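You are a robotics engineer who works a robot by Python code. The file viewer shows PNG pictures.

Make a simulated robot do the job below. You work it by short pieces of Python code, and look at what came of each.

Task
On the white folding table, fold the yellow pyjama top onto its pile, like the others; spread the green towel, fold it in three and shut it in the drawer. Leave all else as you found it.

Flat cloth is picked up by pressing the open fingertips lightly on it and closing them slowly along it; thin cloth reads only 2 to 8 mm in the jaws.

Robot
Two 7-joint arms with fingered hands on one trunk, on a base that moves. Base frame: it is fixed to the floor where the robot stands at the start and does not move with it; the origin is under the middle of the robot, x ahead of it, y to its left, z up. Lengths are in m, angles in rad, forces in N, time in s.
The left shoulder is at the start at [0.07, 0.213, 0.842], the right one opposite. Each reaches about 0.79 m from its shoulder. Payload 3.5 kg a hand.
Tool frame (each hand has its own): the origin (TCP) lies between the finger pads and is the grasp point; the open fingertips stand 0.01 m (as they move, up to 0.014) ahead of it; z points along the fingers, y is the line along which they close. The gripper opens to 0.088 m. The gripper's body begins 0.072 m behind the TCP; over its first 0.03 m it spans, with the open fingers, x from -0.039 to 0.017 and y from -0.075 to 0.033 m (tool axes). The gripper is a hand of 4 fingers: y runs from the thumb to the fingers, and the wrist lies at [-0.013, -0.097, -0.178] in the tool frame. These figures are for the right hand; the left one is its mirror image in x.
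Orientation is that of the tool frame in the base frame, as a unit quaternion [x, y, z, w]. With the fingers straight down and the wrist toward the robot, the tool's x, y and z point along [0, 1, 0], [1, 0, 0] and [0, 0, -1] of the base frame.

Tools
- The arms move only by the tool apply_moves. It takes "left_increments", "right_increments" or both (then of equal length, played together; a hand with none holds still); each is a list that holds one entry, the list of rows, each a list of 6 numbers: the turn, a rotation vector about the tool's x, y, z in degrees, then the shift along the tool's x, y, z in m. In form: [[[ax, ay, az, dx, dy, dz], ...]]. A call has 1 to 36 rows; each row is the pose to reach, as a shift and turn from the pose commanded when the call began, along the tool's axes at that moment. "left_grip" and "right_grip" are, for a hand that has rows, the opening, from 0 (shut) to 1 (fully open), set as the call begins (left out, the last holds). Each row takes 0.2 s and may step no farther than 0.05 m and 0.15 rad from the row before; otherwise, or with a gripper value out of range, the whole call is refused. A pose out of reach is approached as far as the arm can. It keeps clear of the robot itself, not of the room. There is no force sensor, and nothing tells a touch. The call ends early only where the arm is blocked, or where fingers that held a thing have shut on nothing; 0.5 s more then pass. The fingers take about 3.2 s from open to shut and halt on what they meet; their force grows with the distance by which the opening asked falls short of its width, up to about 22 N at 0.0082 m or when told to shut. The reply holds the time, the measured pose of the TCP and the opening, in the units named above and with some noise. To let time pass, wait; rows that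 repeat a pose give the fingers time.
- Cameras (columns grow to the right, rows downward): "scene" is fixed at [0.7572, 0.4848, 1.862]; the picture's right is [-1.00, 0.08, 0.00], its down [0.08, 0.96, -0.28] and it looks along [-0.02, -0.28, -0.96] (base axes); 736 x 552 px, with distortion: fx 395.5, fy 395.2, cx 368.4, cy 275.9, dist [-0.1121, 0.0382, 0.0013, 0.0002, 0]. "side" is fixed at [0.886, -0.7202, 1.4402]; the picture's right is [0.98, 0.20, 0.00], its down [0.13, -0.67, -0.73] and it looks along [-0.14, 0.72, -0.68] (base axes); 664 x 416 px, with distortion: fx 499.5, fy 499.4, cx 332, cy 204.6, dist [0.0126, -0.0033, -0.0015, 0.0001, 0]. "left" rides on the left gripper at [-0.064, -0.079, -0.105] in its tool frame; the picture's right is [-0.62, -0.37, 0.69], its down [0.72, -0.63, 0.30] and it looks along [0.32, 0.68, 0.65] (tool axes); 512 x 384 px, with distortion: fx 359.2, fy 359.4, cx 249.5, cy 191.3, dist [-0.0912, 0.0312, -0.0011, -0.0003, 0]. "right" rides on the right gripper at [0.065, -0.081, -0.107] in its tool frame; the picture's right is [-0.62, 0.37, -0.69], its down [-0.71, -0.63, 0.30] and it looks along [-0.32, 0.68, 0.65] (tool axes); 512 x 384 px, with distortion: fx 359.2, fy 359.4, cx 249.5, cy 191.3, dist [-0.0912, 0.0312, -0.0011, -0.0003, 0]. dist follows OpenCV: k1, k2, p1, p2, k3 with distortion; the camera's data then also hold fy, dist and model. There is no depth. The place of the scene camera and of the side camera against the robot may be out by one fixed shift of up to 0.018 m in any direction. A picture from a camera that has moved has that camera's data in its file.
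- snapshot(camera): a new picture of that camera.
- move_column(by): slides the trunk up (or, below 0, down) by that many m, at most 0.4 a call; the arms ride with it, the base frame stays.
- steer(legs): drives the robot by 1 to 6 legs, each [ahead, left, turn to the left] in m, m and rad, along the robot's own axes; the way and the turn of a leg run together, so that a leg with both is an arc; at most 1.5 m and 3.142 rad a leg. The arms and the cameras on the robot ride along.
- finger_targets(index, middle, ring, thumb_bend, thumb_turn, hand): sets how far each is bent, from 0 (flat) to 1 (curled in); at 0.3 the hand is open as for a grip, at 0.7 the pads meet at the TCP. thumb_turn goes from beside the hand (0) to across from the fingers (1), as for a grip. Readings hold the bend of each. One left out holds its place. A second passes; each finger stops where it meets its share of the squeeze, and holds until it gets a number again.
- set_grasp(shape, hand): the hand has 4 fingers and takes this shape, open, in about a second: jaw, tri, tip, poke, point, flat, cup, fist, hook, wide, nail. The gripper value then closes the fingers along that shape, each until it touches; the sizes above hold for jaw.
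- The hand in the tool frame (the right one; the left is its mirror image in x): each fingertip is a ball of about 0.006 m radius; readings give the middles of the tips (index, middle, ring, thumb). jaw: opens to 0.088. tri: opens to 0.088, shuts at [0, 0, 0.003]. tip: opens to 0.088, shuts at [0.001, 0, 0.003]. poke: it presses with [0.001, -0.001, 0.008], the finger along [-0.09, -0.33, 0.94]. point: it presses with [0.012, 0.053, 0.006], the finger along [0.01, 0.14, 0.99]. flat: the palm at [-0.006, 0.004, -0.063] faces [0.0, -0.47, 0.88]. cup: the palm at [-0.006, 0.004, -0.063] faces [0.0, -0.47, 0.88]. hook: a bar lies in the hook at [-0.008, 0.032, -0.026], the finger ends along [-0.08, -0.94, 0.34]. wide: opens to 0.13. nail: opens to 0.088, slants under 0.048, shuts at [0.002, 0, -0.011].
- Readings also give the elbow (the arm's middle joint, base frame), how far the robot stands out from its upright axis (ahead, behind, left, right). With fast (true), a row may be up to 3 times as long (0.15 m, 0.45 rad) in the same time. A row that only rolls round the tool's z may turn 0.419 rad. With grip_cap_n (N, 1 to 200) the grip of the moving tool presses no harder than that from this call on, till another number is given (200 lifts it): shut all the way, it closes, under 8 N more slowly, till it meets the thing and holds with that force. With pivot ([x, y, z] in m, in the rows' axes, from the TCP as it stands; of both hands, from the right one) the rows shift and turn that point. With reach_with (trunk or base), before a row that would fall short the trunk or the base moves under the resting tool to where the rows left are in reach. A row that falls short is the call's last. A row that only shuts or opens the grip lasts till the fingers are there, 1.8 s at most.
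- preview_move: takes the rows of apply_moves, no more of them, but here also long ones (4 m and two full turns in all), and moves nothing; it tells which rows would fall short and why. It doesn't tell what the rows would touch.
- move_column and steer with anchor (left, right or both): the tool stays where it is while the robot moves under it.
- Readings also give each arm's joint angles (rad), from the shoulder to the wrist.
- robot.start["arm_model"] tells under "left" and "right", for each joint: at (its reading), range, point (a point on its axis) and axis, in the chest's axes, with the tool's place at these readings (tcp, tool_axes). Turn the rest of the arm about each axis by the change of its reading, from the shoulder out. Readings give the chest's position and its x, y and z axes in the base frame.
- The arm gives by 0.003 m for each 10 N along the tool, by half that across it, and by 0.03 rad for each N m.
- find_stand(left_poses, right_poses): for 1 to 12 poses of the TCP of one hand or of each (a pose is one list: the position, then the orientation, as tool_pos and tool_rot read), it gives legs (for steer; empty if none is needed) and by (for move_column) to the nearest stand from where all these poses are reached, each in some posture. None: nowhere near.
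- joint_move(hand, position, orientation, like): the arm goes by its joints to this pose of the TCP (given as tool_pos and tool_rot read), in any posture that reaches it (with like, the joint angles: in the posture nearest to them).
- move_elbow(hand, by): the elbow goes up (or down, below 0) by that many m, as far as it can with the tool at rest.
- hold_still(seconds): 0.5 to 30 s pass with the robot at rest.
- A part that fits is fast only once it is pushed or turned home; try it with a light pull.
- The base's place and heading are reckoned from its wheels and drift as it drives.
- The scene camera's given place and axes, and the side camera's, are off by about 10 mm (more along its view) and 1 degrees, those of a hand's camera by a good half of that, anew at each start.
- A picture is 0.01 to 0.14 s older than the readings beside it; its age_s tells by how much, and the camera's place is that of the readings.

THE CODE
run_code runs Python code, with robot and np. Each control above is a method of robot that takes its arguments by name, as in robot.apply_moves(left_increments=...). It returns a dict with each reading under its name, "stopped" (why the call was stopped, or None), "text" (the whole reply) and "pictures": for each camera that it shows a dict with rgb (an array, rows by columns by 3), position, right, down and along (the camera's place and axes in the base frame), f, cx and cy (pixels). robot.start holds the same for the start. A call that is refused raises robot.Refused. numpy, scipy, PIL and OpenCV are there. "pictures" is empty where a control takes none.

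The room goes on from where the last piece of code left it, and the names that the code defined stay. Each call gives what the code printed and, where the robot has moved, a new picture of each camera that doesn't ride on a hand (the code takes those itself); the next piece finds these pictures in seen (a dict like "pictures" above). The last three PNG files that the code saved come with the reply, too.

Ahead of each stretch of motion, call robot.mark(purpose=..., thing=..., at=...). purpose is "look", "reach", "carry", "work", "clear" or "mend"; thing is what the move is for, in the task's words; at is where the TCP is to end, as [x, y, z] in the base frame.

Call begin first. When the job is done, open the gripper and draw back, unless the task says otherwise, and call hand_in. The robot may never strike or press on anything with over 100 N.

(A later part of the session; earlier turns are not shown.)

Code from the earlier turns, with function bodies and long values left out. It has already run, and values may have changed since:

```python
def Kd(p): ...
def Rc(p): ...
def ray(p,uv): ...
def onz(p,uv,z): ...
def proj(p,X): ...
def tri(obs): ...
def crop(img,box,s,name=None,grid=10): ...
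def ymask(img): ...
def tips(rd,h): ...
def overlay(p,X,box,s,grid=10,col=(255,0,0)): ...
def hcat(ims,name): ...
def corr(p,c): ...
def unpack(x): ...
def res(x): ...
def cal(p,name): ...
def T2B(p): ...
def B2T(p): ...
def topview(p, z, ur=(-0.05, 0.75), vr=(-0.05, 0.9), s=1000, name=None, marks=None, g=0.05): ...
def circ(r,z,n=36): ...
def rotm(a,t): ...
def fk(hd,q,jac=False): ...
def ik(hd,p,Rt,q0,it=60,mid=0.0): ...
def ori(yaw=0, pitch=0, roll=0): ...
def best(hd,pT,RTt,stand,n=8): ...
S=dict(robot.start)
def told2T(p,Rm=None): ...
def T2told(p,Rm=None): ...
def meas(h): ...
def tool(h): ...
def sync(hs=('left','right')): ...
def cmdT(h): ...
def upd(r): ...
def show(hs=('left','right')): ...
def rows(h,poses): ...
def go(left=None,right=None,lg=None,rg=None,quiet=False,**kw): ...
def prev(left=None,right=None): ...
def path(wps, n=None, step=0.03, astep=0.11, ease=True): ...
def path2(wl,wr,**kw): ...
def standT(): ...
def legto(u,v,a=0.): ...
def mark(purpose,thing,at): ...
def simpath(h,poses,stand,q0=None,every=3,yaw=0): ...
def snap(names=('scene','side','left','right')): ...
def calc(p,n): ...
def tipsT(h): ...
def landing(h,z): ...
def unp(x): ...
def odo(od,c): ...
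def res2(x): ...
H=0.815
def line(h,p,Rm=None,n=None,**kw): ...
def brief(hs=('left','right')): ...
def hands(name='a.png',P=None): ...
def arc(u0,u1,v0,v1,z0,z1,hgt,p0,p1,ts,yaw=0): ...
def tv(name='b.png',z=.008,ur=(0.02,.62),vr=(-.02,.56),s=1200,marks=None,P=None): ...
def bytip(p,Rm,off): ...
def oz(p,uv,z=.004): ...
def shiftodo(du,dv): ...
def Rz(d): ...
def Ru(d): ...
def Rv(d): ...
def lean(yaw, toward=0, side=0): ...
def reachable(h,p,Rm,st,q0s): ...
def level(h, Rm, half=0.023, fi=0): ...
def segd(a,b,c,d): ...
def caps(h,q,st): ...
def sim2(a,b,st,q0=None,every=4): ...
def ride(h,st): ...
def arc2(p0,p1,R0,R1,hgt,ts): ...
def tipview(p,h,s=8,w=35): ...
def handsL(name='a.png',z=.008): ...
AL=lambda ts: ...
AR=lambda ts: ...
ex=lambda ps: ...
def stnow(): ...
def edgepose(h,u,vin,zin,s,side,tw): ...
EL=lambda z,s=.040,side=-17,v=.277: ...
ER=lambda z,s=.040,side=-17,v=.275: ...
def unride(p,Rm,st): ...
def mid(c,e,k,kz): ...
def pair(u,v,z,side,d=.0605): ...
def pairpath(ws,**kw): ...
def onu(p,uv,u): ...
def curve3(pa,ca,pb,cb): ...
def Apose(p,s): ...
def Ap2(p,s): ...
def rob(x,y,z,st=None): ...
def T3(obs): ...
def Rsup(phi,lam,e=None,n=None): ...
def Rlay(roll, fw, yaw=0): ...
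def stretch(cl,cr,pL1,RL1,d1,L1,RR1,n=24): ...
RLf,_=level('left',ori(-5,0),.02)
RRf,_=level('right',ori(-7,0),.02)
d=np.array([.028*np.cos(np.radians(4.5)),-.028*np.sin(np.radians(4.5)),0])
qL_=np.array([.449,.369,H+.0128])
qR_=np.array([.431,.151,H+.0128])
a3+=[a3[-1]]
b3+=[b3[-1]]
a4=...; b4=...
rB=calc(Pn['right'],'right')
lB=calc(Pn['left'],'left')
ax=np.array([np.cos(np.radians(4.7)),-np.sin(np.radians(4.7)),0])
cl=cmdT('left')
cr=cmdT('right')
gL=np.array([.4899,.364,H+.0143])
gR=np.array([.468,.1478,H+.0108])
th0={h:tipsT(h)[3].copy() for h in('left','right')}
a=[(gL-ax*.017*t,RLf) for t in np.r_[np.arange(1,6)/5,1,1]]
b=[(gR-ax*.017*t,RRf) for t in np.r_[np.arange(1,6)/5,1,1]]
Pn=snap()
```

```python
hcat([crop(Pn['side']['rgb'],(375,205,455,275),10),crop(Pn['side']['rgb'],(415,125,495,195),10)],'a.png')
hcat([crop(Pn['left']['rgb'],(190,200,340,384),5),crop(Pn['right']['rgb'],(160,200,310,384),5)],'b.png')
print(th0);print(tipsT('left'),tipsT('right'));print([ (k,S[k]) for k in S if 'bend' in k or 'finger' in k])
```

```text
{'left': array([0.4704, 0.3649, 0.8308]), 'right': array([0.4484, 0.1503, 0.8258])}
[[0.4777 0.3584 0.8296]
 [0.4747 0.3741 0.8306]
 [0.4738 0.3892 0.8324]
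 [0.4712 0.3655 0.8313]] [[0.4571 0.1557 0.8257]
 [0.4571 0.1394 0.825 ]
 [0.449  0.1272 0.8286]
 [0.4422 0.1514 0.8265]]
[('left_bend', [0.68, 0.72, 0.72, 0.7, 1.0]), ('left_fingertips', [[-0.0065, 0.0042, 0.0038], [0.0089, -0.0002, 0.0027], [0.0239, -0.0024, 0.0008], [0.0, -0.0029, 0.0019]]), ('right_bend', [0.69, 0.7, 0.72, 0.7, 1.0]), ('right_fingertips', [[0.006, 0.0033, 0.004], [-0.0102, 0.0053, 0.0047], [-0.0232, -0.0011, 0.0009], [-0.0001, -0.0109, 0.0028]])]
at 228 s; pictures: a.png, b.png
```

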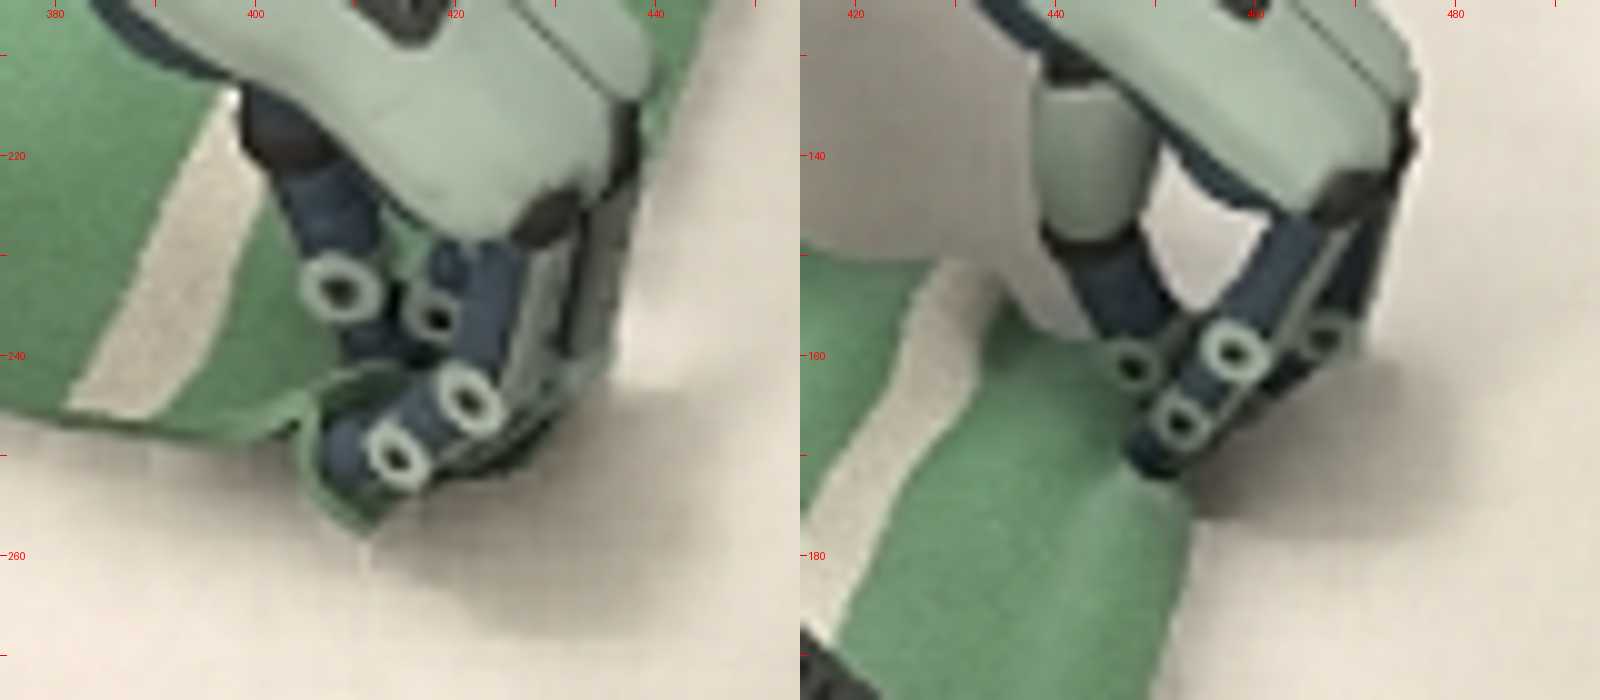

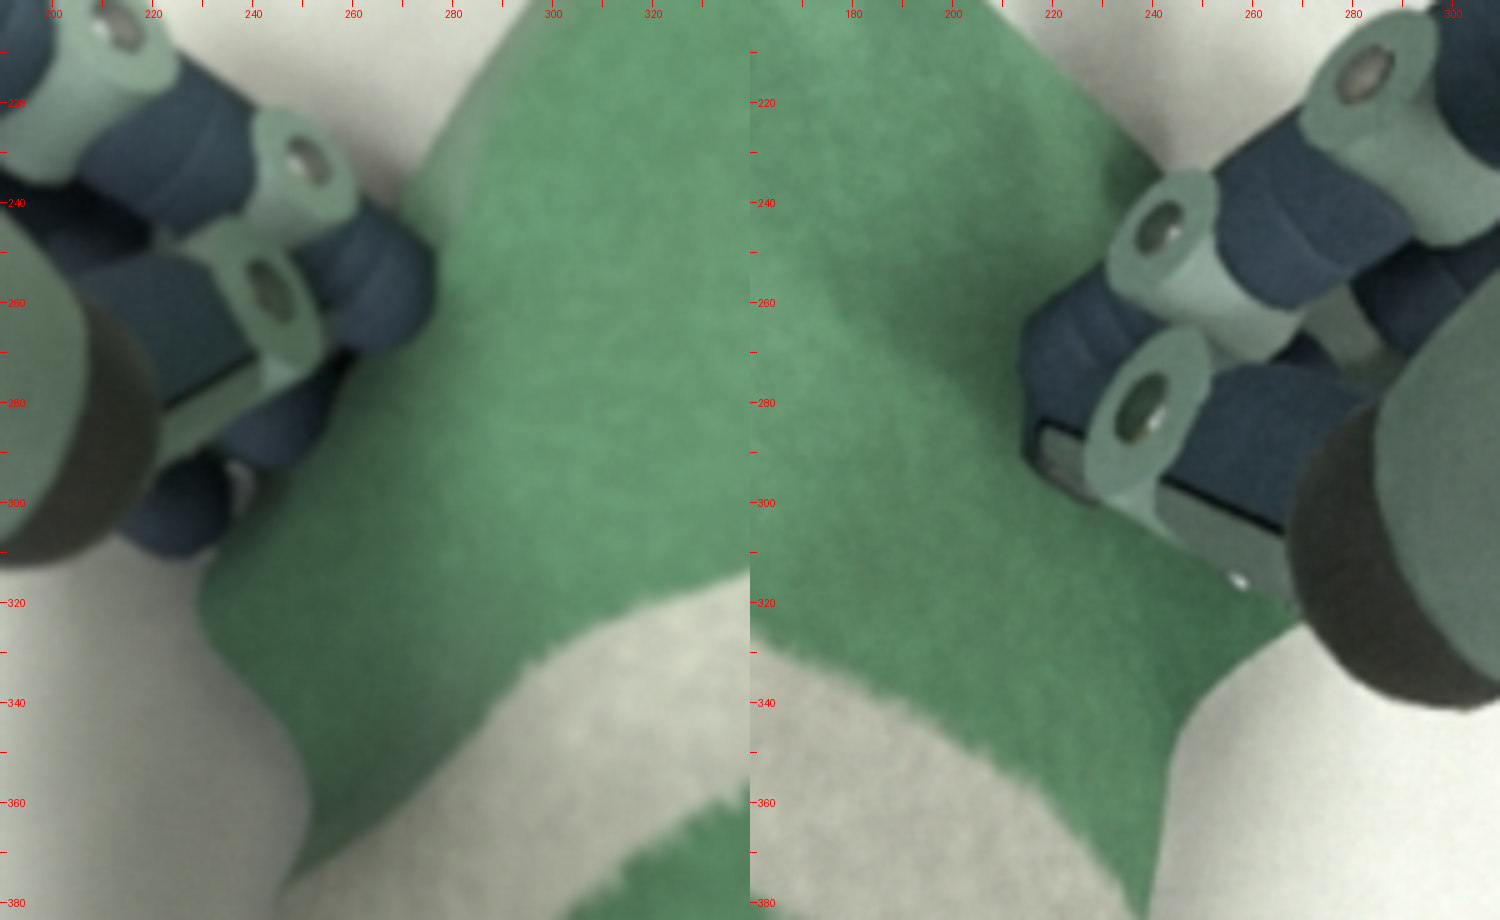

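```python
cl=cmdT('left');cr=cmdT('right')
mark('mend','green towel, far left corner',gL)
a=[(cl[0]+(gL+[0,0,.003]-cl[0])*t+[0,0,.002*min(1,3*t)*(1-t)],RLf) for t in np.arange(1,6)/5]+[(gL+[0,0,.008],RLf),(gL+[0,0,.014],RLf)]
b=[(cr[0]+np.array([-.002,0,.02])*t,RRf) for t in np.arange(1,8)/7]
go(a,b,lg=.36,quiet=True);brief(['left','right'])
Pn=snap();hands('b.png')
hcat([crop(Pn['side']['rgb'],(375,195,455,275),10),crop(Pn['side']['rgb'],(415,115,495,195),10)],'a.png')
```

```text
left cmd z-H 0.0283 dev [ 2.  -0.9 -1.1] rot [-0.  0.  0.] open 0.0328 tips z [ 1.9  3.  -0.4  3.4] y [ 21.6  22.   22.4 -22.6] chest 1.1254
right cmd z-H 0.0308 dev [-0.1  1.9 -0.3] rot [ 0.  -0.  -0.1] open 0.0 tips z [0.8 6.1 0.9 1.2] y [-3.1  6.  -1.1 -2.1] chest 1.1254
at 231 s; pictures: scene, side, b.png, a.png
```

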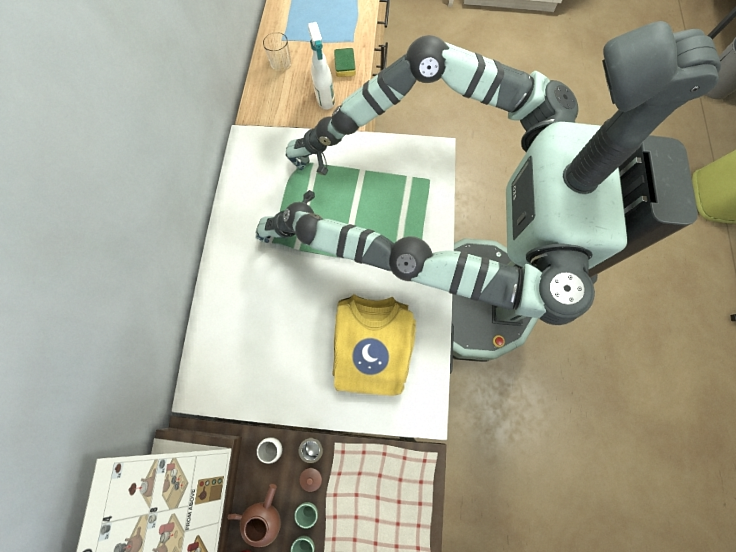

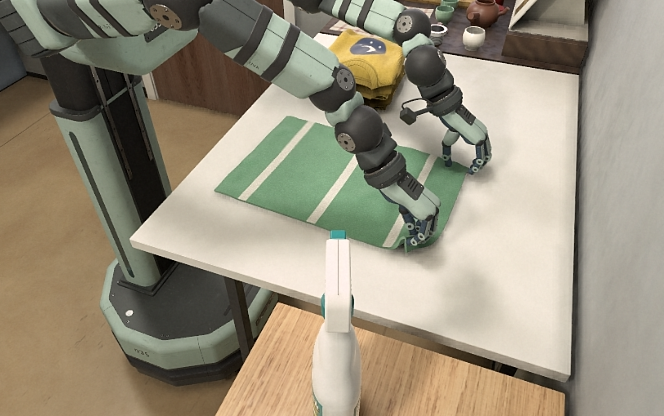

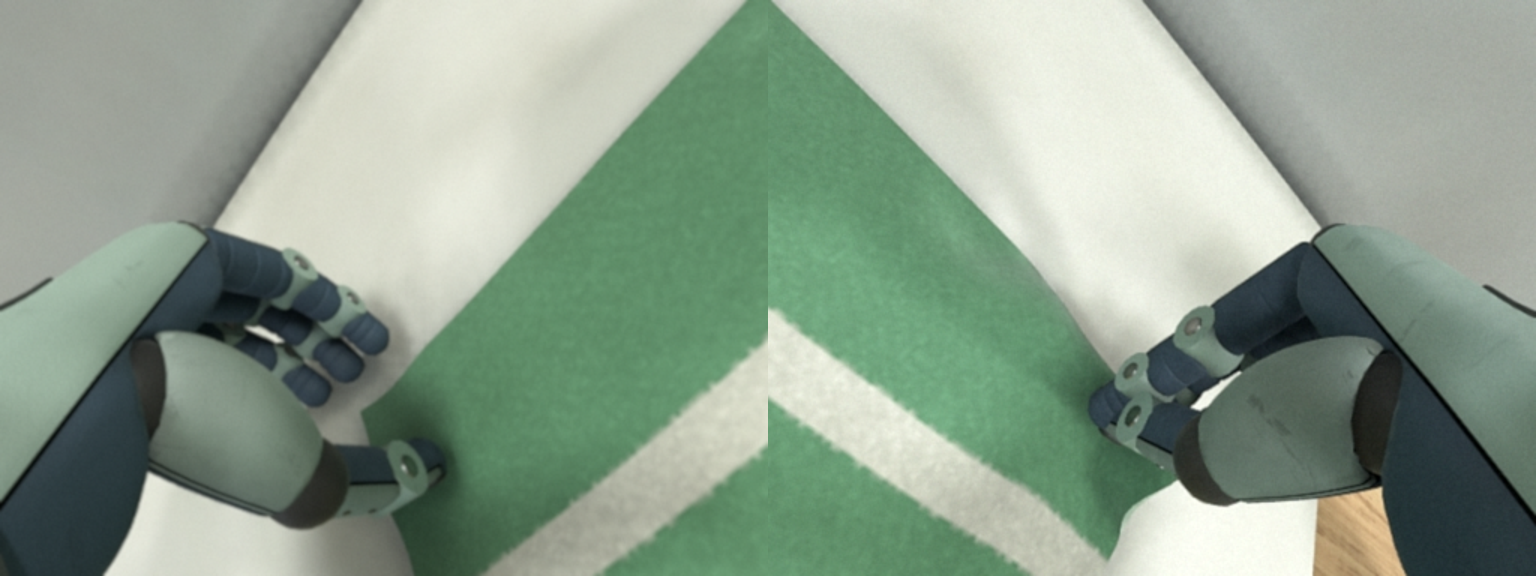

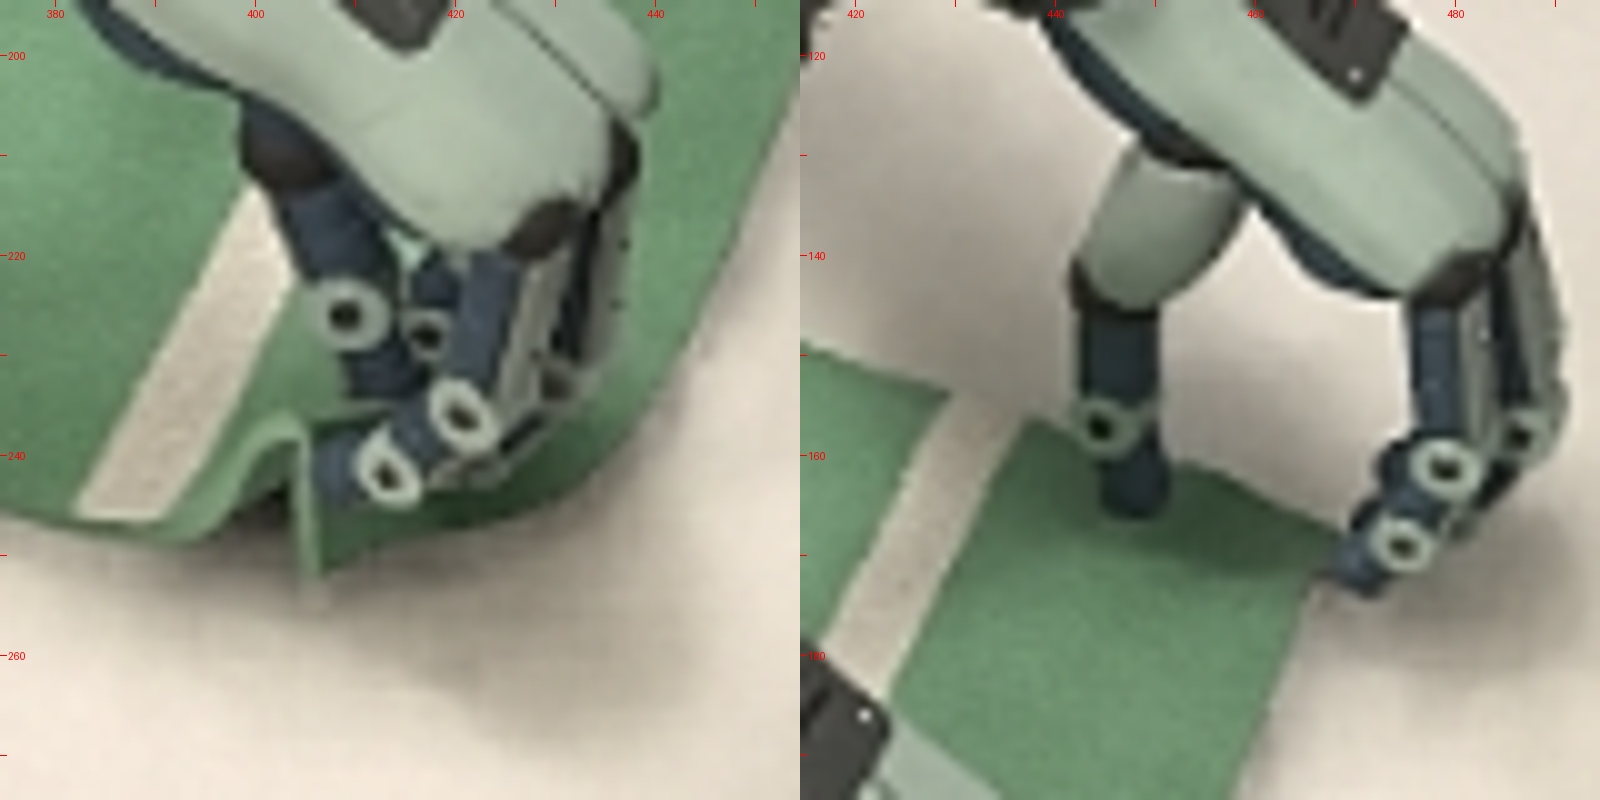

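```python
lB=calc(Pn['left'],'left')
print('L edge',oz(lB,[(361/1.5-.17,411/1.5-.17),(395/1.5,386/1.5),(430/1.5,345/1.5),(600/1.5,165/1.5)],.008))
cl=cmdT('left');cr=cmdT('right')
RLp=ori(-5,.5);RRp=ori(-7,.5)
mark('mend','green towel, far corners',(.49,.364,H+.028))
a=line('left',(.491,.363,H+.028),RLp,n=6,ease=False)
b=line('right',(.468,.148,H+.033),RRp,n=6,ease=False)
go(a,b,lg=.47,rg=.47,quiet=True);brief(['left','right'])
Pn=snap();hands('b.png')
hcat([crop(Pn['side']['rgb'],(375,195,465,275),9),crop(Pn['side']['rgb'],(415,115,505,195),9)],'a.png')
```

```text
L edge [[0.5099 0.3831 0.823 ]
 [0.5052 0.3663 0.823 ]
 [0.505  0.3472 0.823 ]
 [0.4987 0.2719 0.823 ]]
left cmd z-H 0.0280 dev [ 1.5 -0.8 -1.9] rot [-0.1  0.1  0.2] open 0.0398 tips z [ 3.2  2.7 -0.2  3. ] y [ 26.3  26.4  27.2 -27.2] chest 1.1256
right cmd z-H 0.0330 dev [-0.1  1.8 -0.9] rot [-0.2  0.1 -0.2] open 0.0428 tips z [4.1 3.5 0.2 1.8] y [ 26.8  28.5  27.1 -27.3] chest 1.1256
at 233 s; pictures: scene, side, b.png, a.png
```

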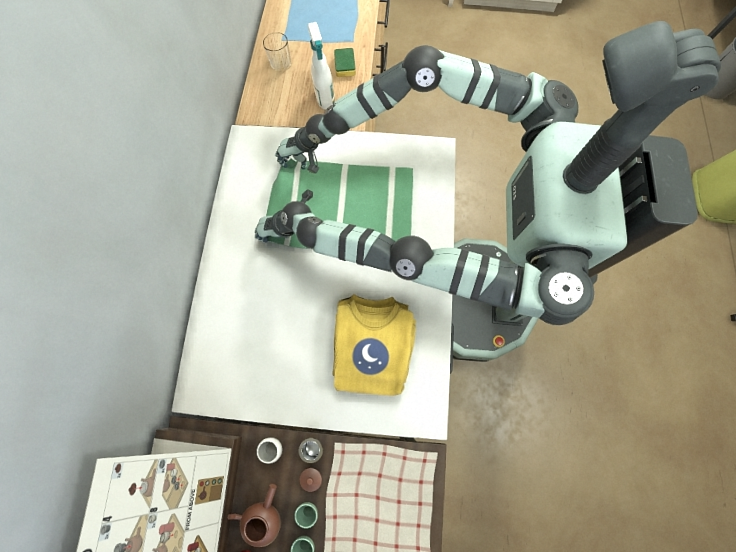

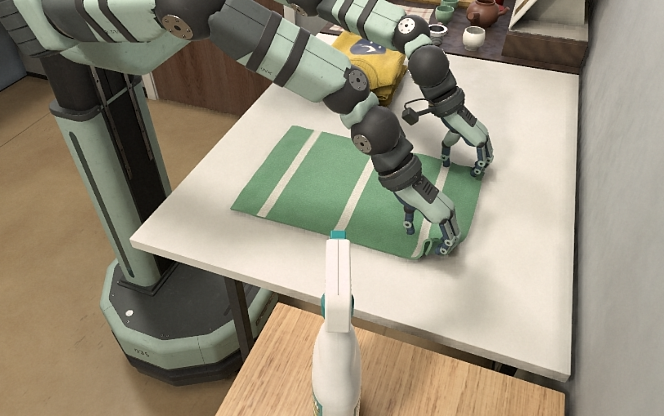

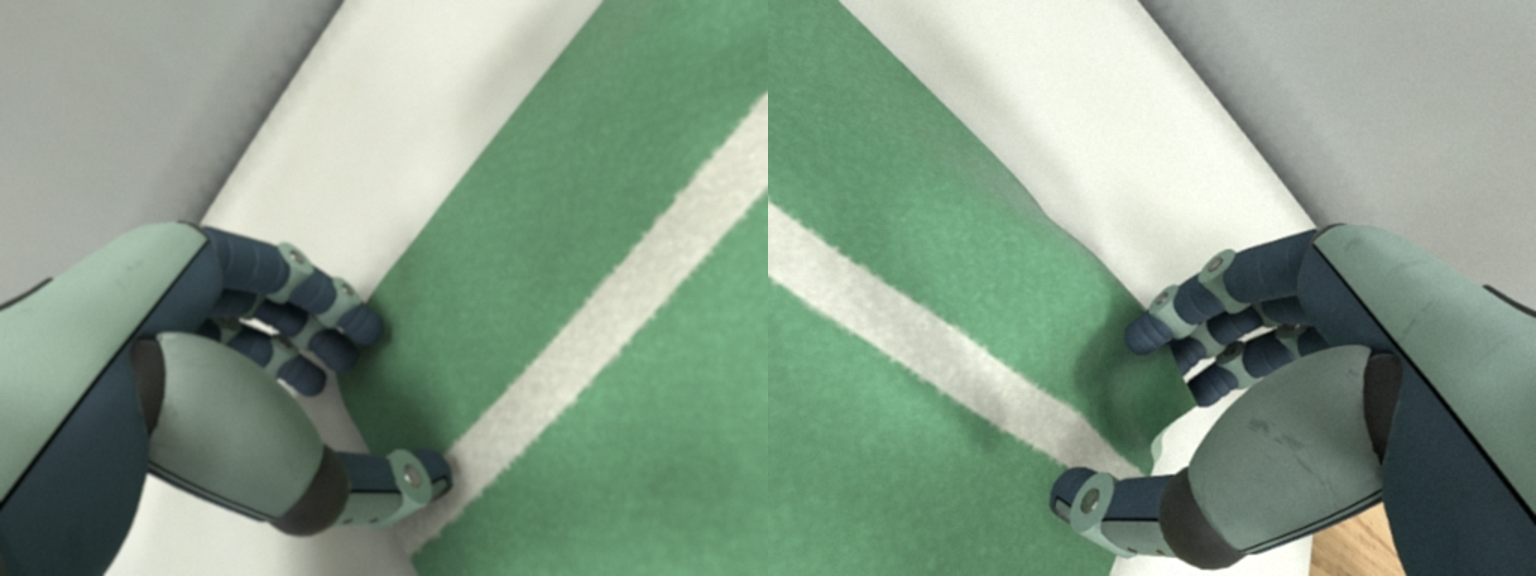

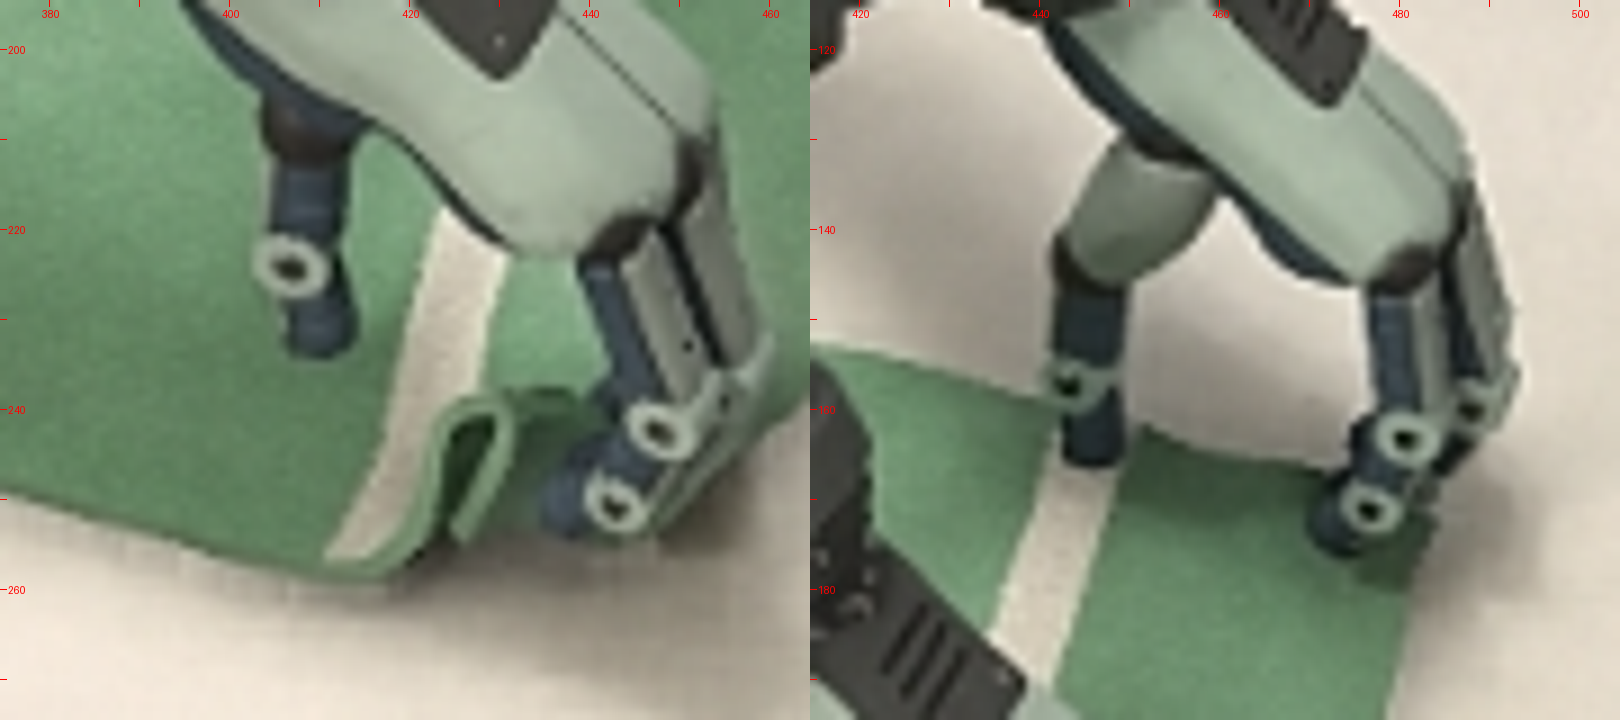

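```python
Pn=snap()
hcat([crop(Pn['right']['rgb'],(170,150,330,340),5),crop(Pn['scene']['rgb'],(255,130,325,200),12)],'a.png')
tv('b.png',.004,(0,.62),(0,.56),1400)
crop(Pn['side']['rgb'],(400,215,470,270),18,'c.png')
brief(['left','right']);print(tipsT('right')-[0,0,H])
```

```text
left cmd z-H 0.0280 dev [ 1.5 -0.8 -1.9] rot [-0.1  0.1  0.2] open 0.0398 tips z [ 3.2  2.7 -0.2  3. ] y [ 26.3  26.4  27.2 -27.2] chest 1.1256
right cmd z-H 0.0330 dev [-0.1  1.8 -0.9] rot [-0.2  0.1 -0.2] open 0.0428 tips z [4.1 3.5 0.2 1.8] y [ 26.8  28.5  27.1 -27.3] chest 1.1256
[[0.4949 0.1504 0.0277]
 [0.495  0.1371 0.0284]
 [0.4919 0.1239 0.0317]
 [0.4408 0.1534 0.0306]]
at 233 s; pictures: a.png, b.png, c.png
```

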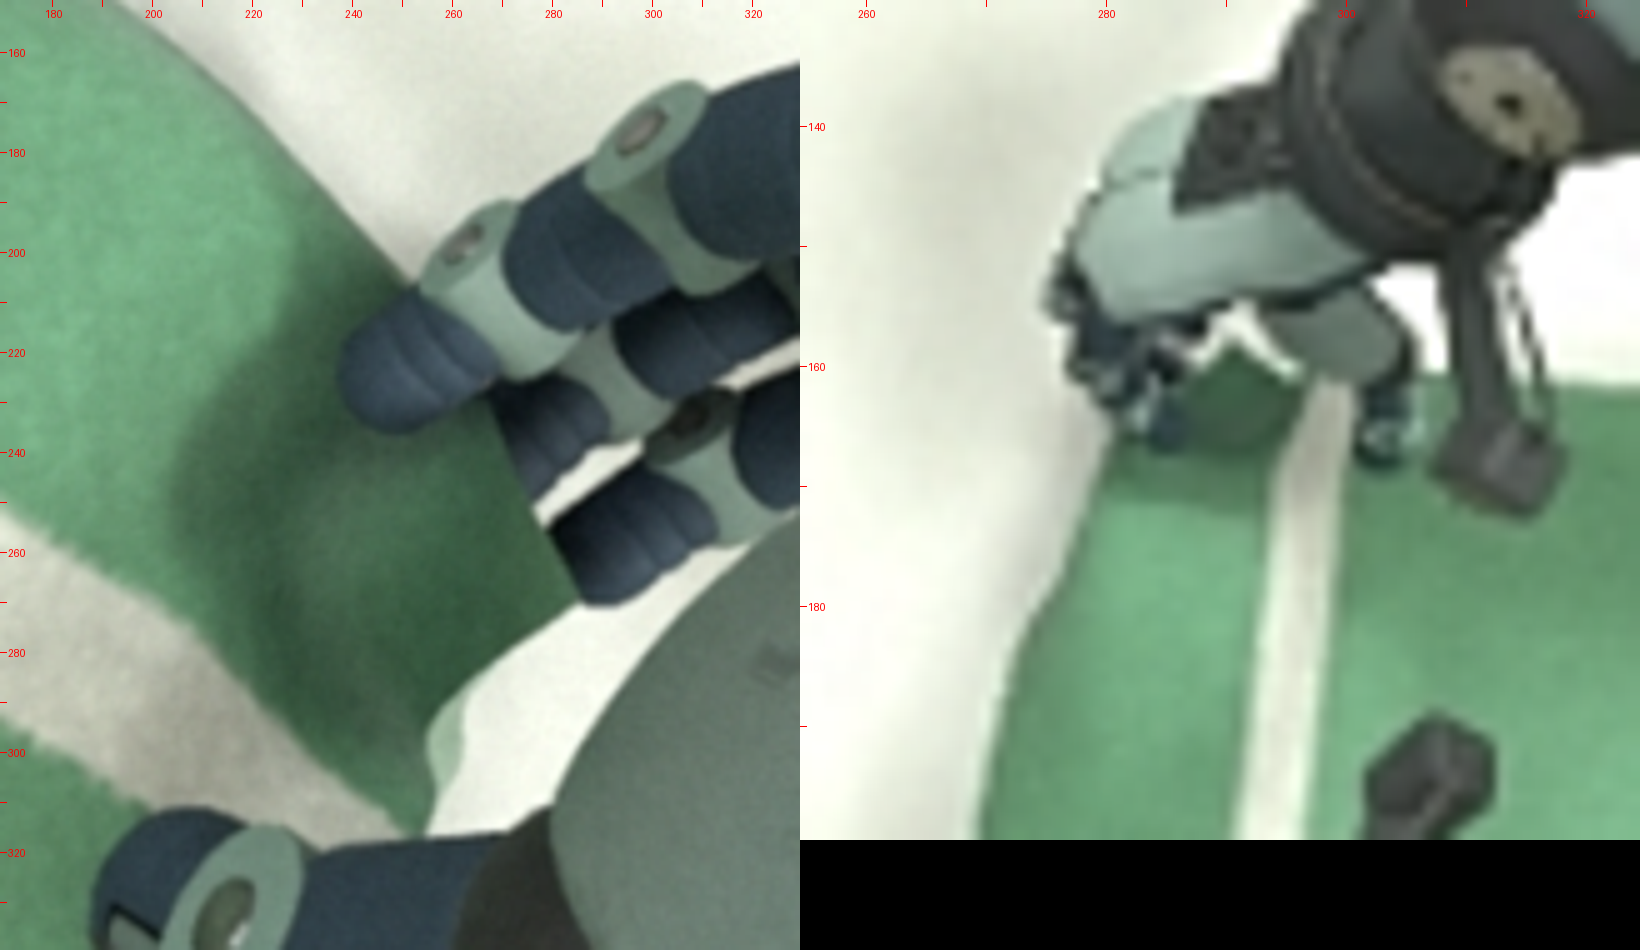

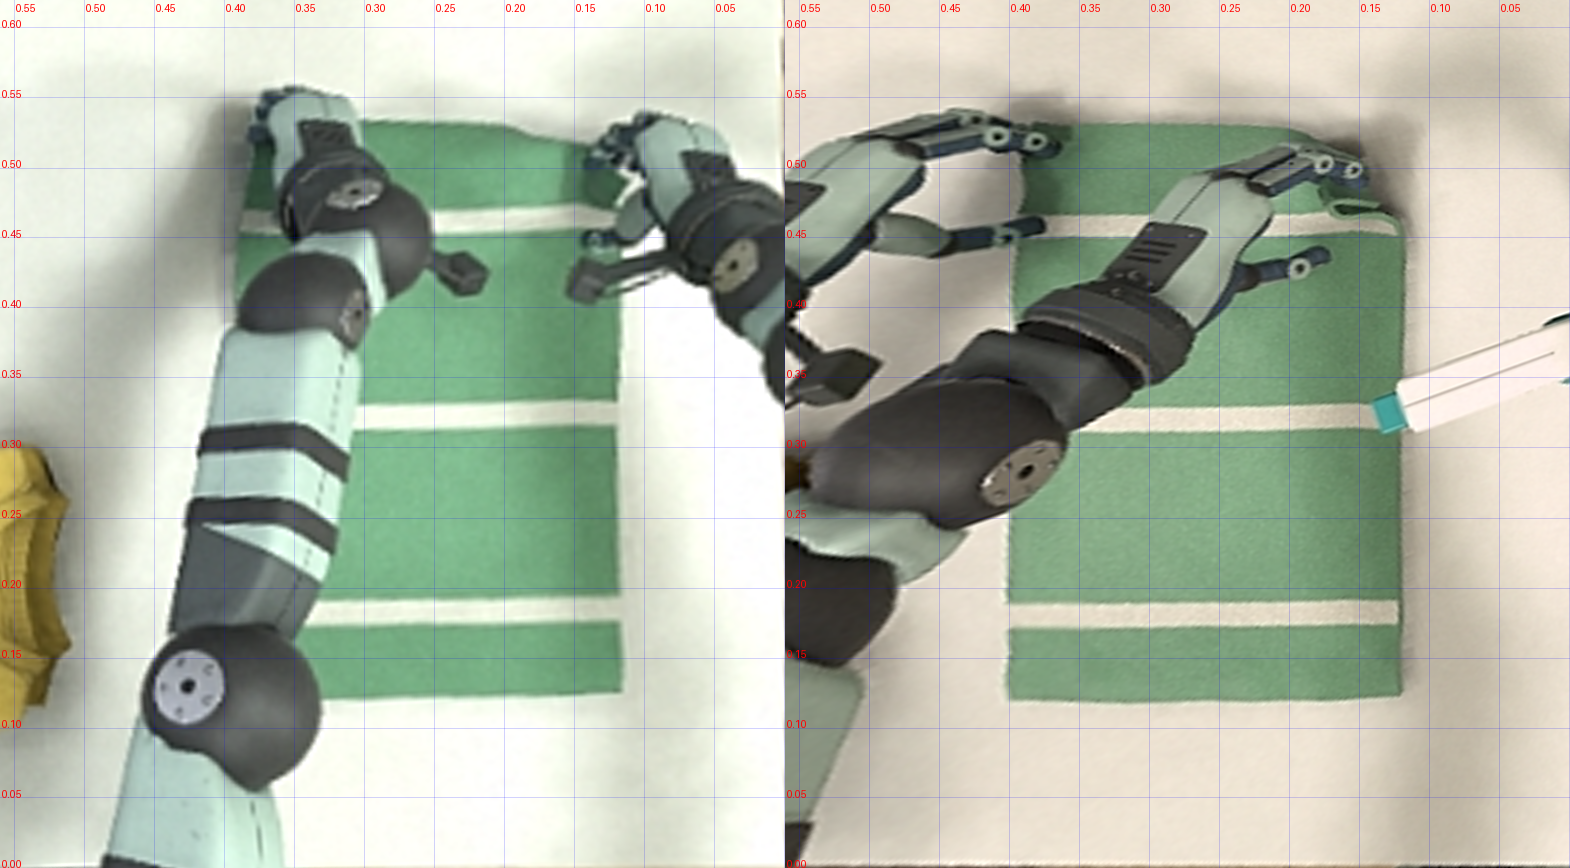

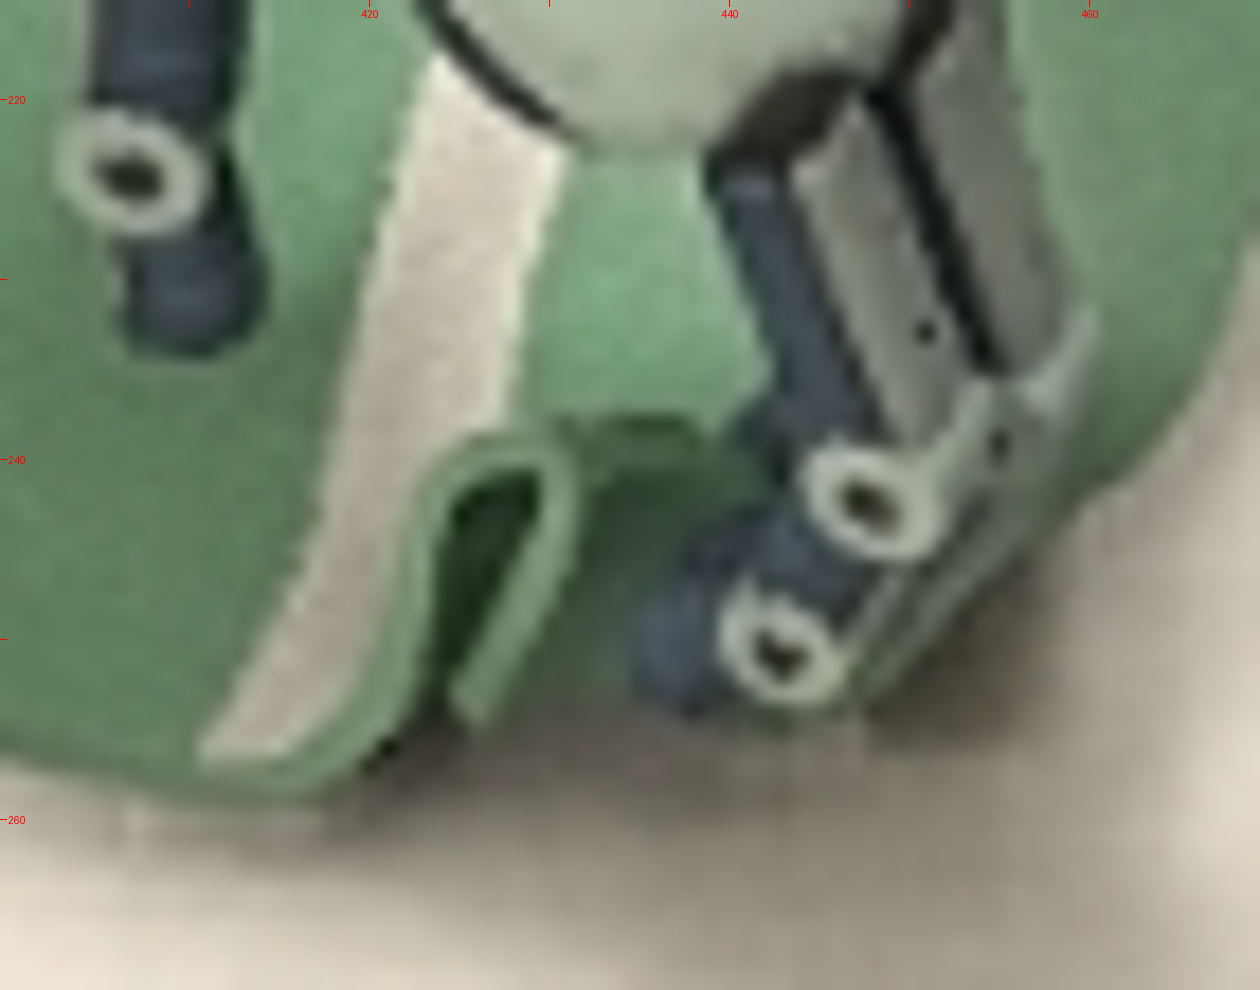

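```python
cr=cmdT('right')
mark('mend','green towel, far right corner',cr[0]+[0,-.004,.02])
b=line('right',cr[0]+[-.002,-.004,.02],n=4)
go(None,b,quiet=True);brief(['right'])
Pn=snap()
hcat([crop(Pn['right']['rgb'],(130,150,330,384),4),crop(Pn['side']['rgb'],(395,200,470,270),13)],'a.png')
```

```text
right cmd z-H 0.0530 dev [ 0.4  1.  -0.1] rot [-0.3  0.1 -0.2] open 0.0413 tips z [3.7 3.2 0.2 1.8] y [ 24.8  27.   27.1 -27.3] chest 1.1256
at 234 s; pictures: scene, side, a.png
```

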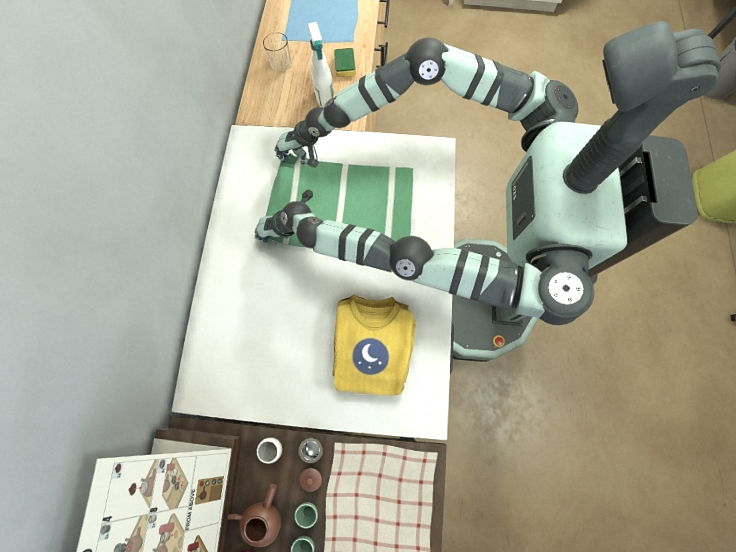

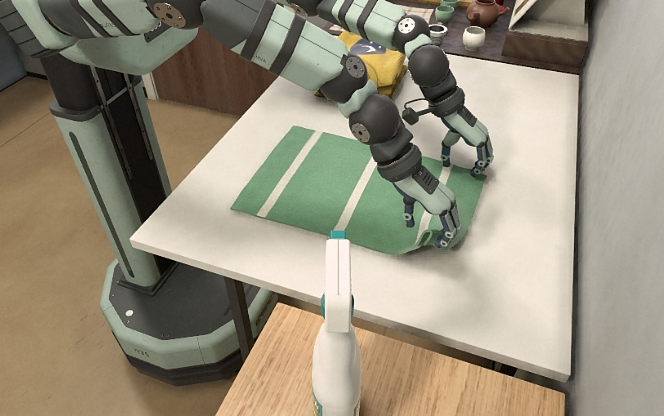

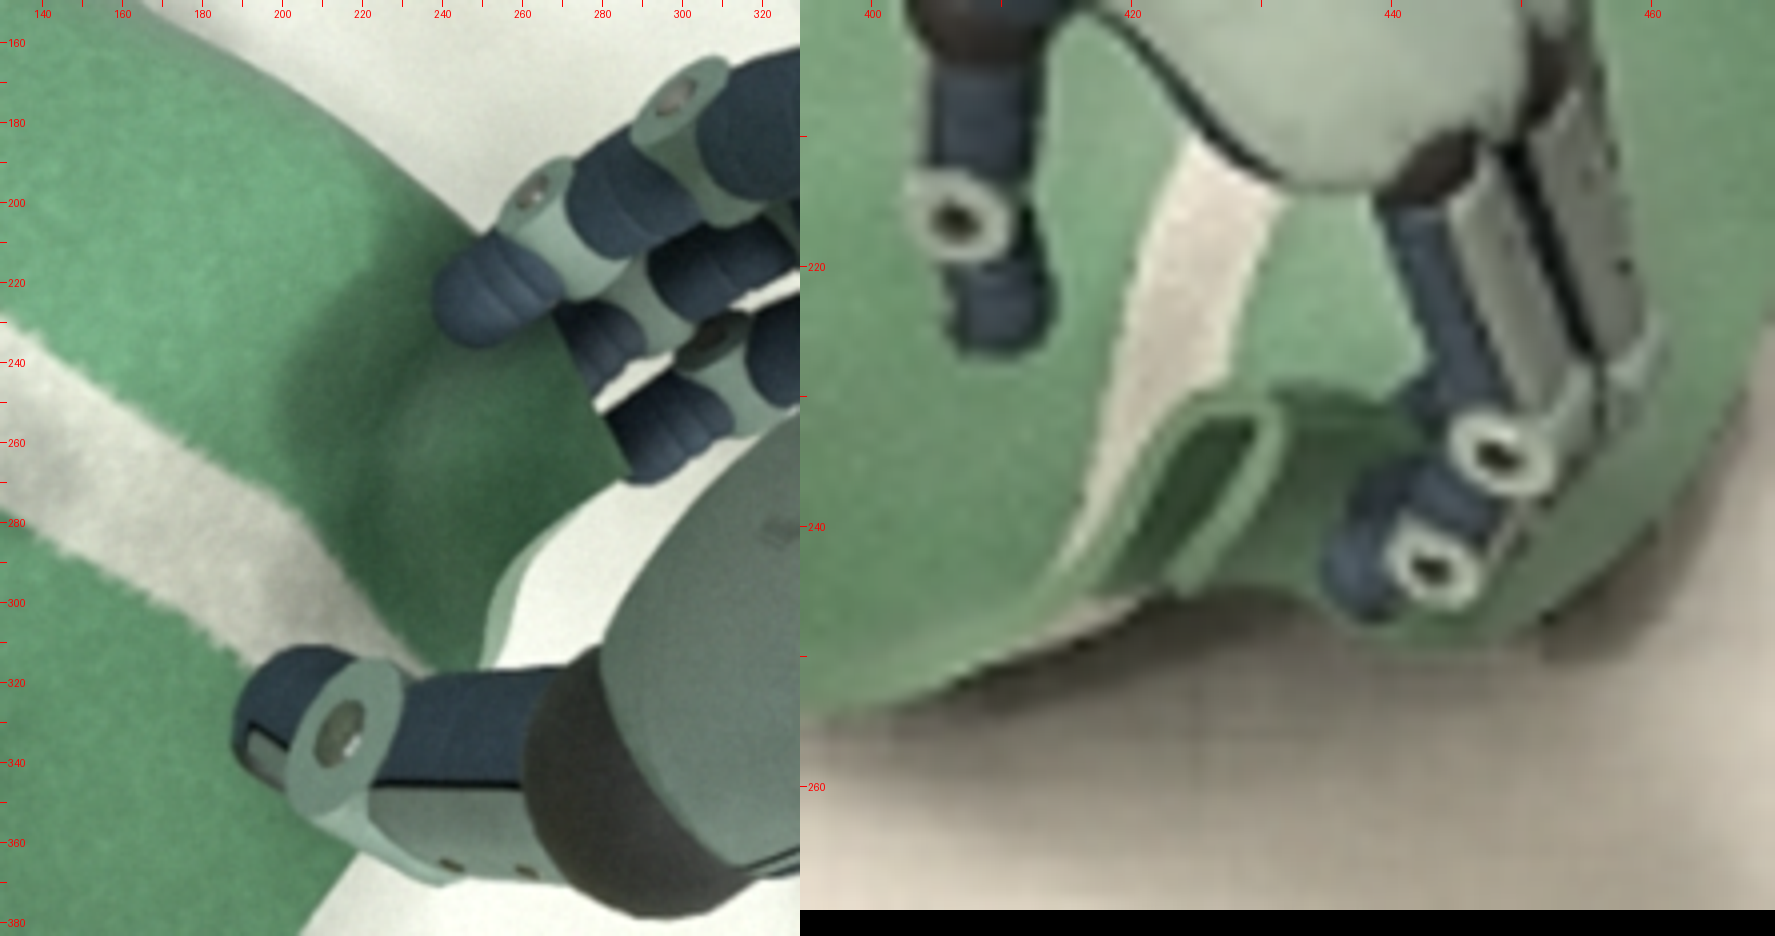

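```python
cr=cmdT('right');cl=cmdT('left')
mark('mend','green towel, far corners',(.513,.358,H+.028))
b=line('right',cr[0]+[-.008,0,-.008],ori(-3,0),n=7,ease=False)
a=line('left',cl[0]+[-.006,-.005,.002],ori(-1,.5),n=7,ease=False)
go(a,b,rg=0,quiet=True);brief(['left','right'])
u0,v0,h0=standT()
r=upd(robot.steer(legs=[legto(u0+.028,v0,h0)]));sync();print(r['stopped'],standT());brief(['left','right'])
Pn=snap();hands('b.png')
hcat([crop(Pn['side']['rgb'],(385,195,475,275),9),crop(Pn['side']['rgb'],(425,115,515,195),9)],'a.png')
```

```text
left cmd z-H 0.0300 dev [ 2.3 -0.9 -1.7] rot [0.1 0.2 0. ] open 0.0398 tips z [ 3.2  2.7 -0.2  3. ] y [ 26.3  26.4  27.2 -27.2] chest 1.1256
right cmd z-H 0.0450 dev [-0.1  1.1 -1.1] rot [ 0.2  0.2 -0.2] open 0.0085 tips z [ 4.3  3.2 -0.4  3.5] y [ 3.5 27.   3.  -7.4] chest 1.1256
None (np.float64(-0.19376828544947217), np.float64(0.3350170779364674), np.float64(0.0019603356447849434))
left cmd z-H 0.0287 dev [0. 0. 0.] rot [0. 0. 0.] open 0.0398 tips z [ 3.2  2.7 -0.2  3. ] y [ 26.3  26.4  27.2 -27.2] chest 1.1253
right cmd z-H 0.0440 dev [0. 0. 0.] rot [0. 0. 0.] open 0.0 tips z [ 4.1  3.2 -0.4  3.2] y [ 4.   4.5  3.  -5.2] chest 1.1253
at 238 s; pictures: scene, side, b.png, a.png
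```

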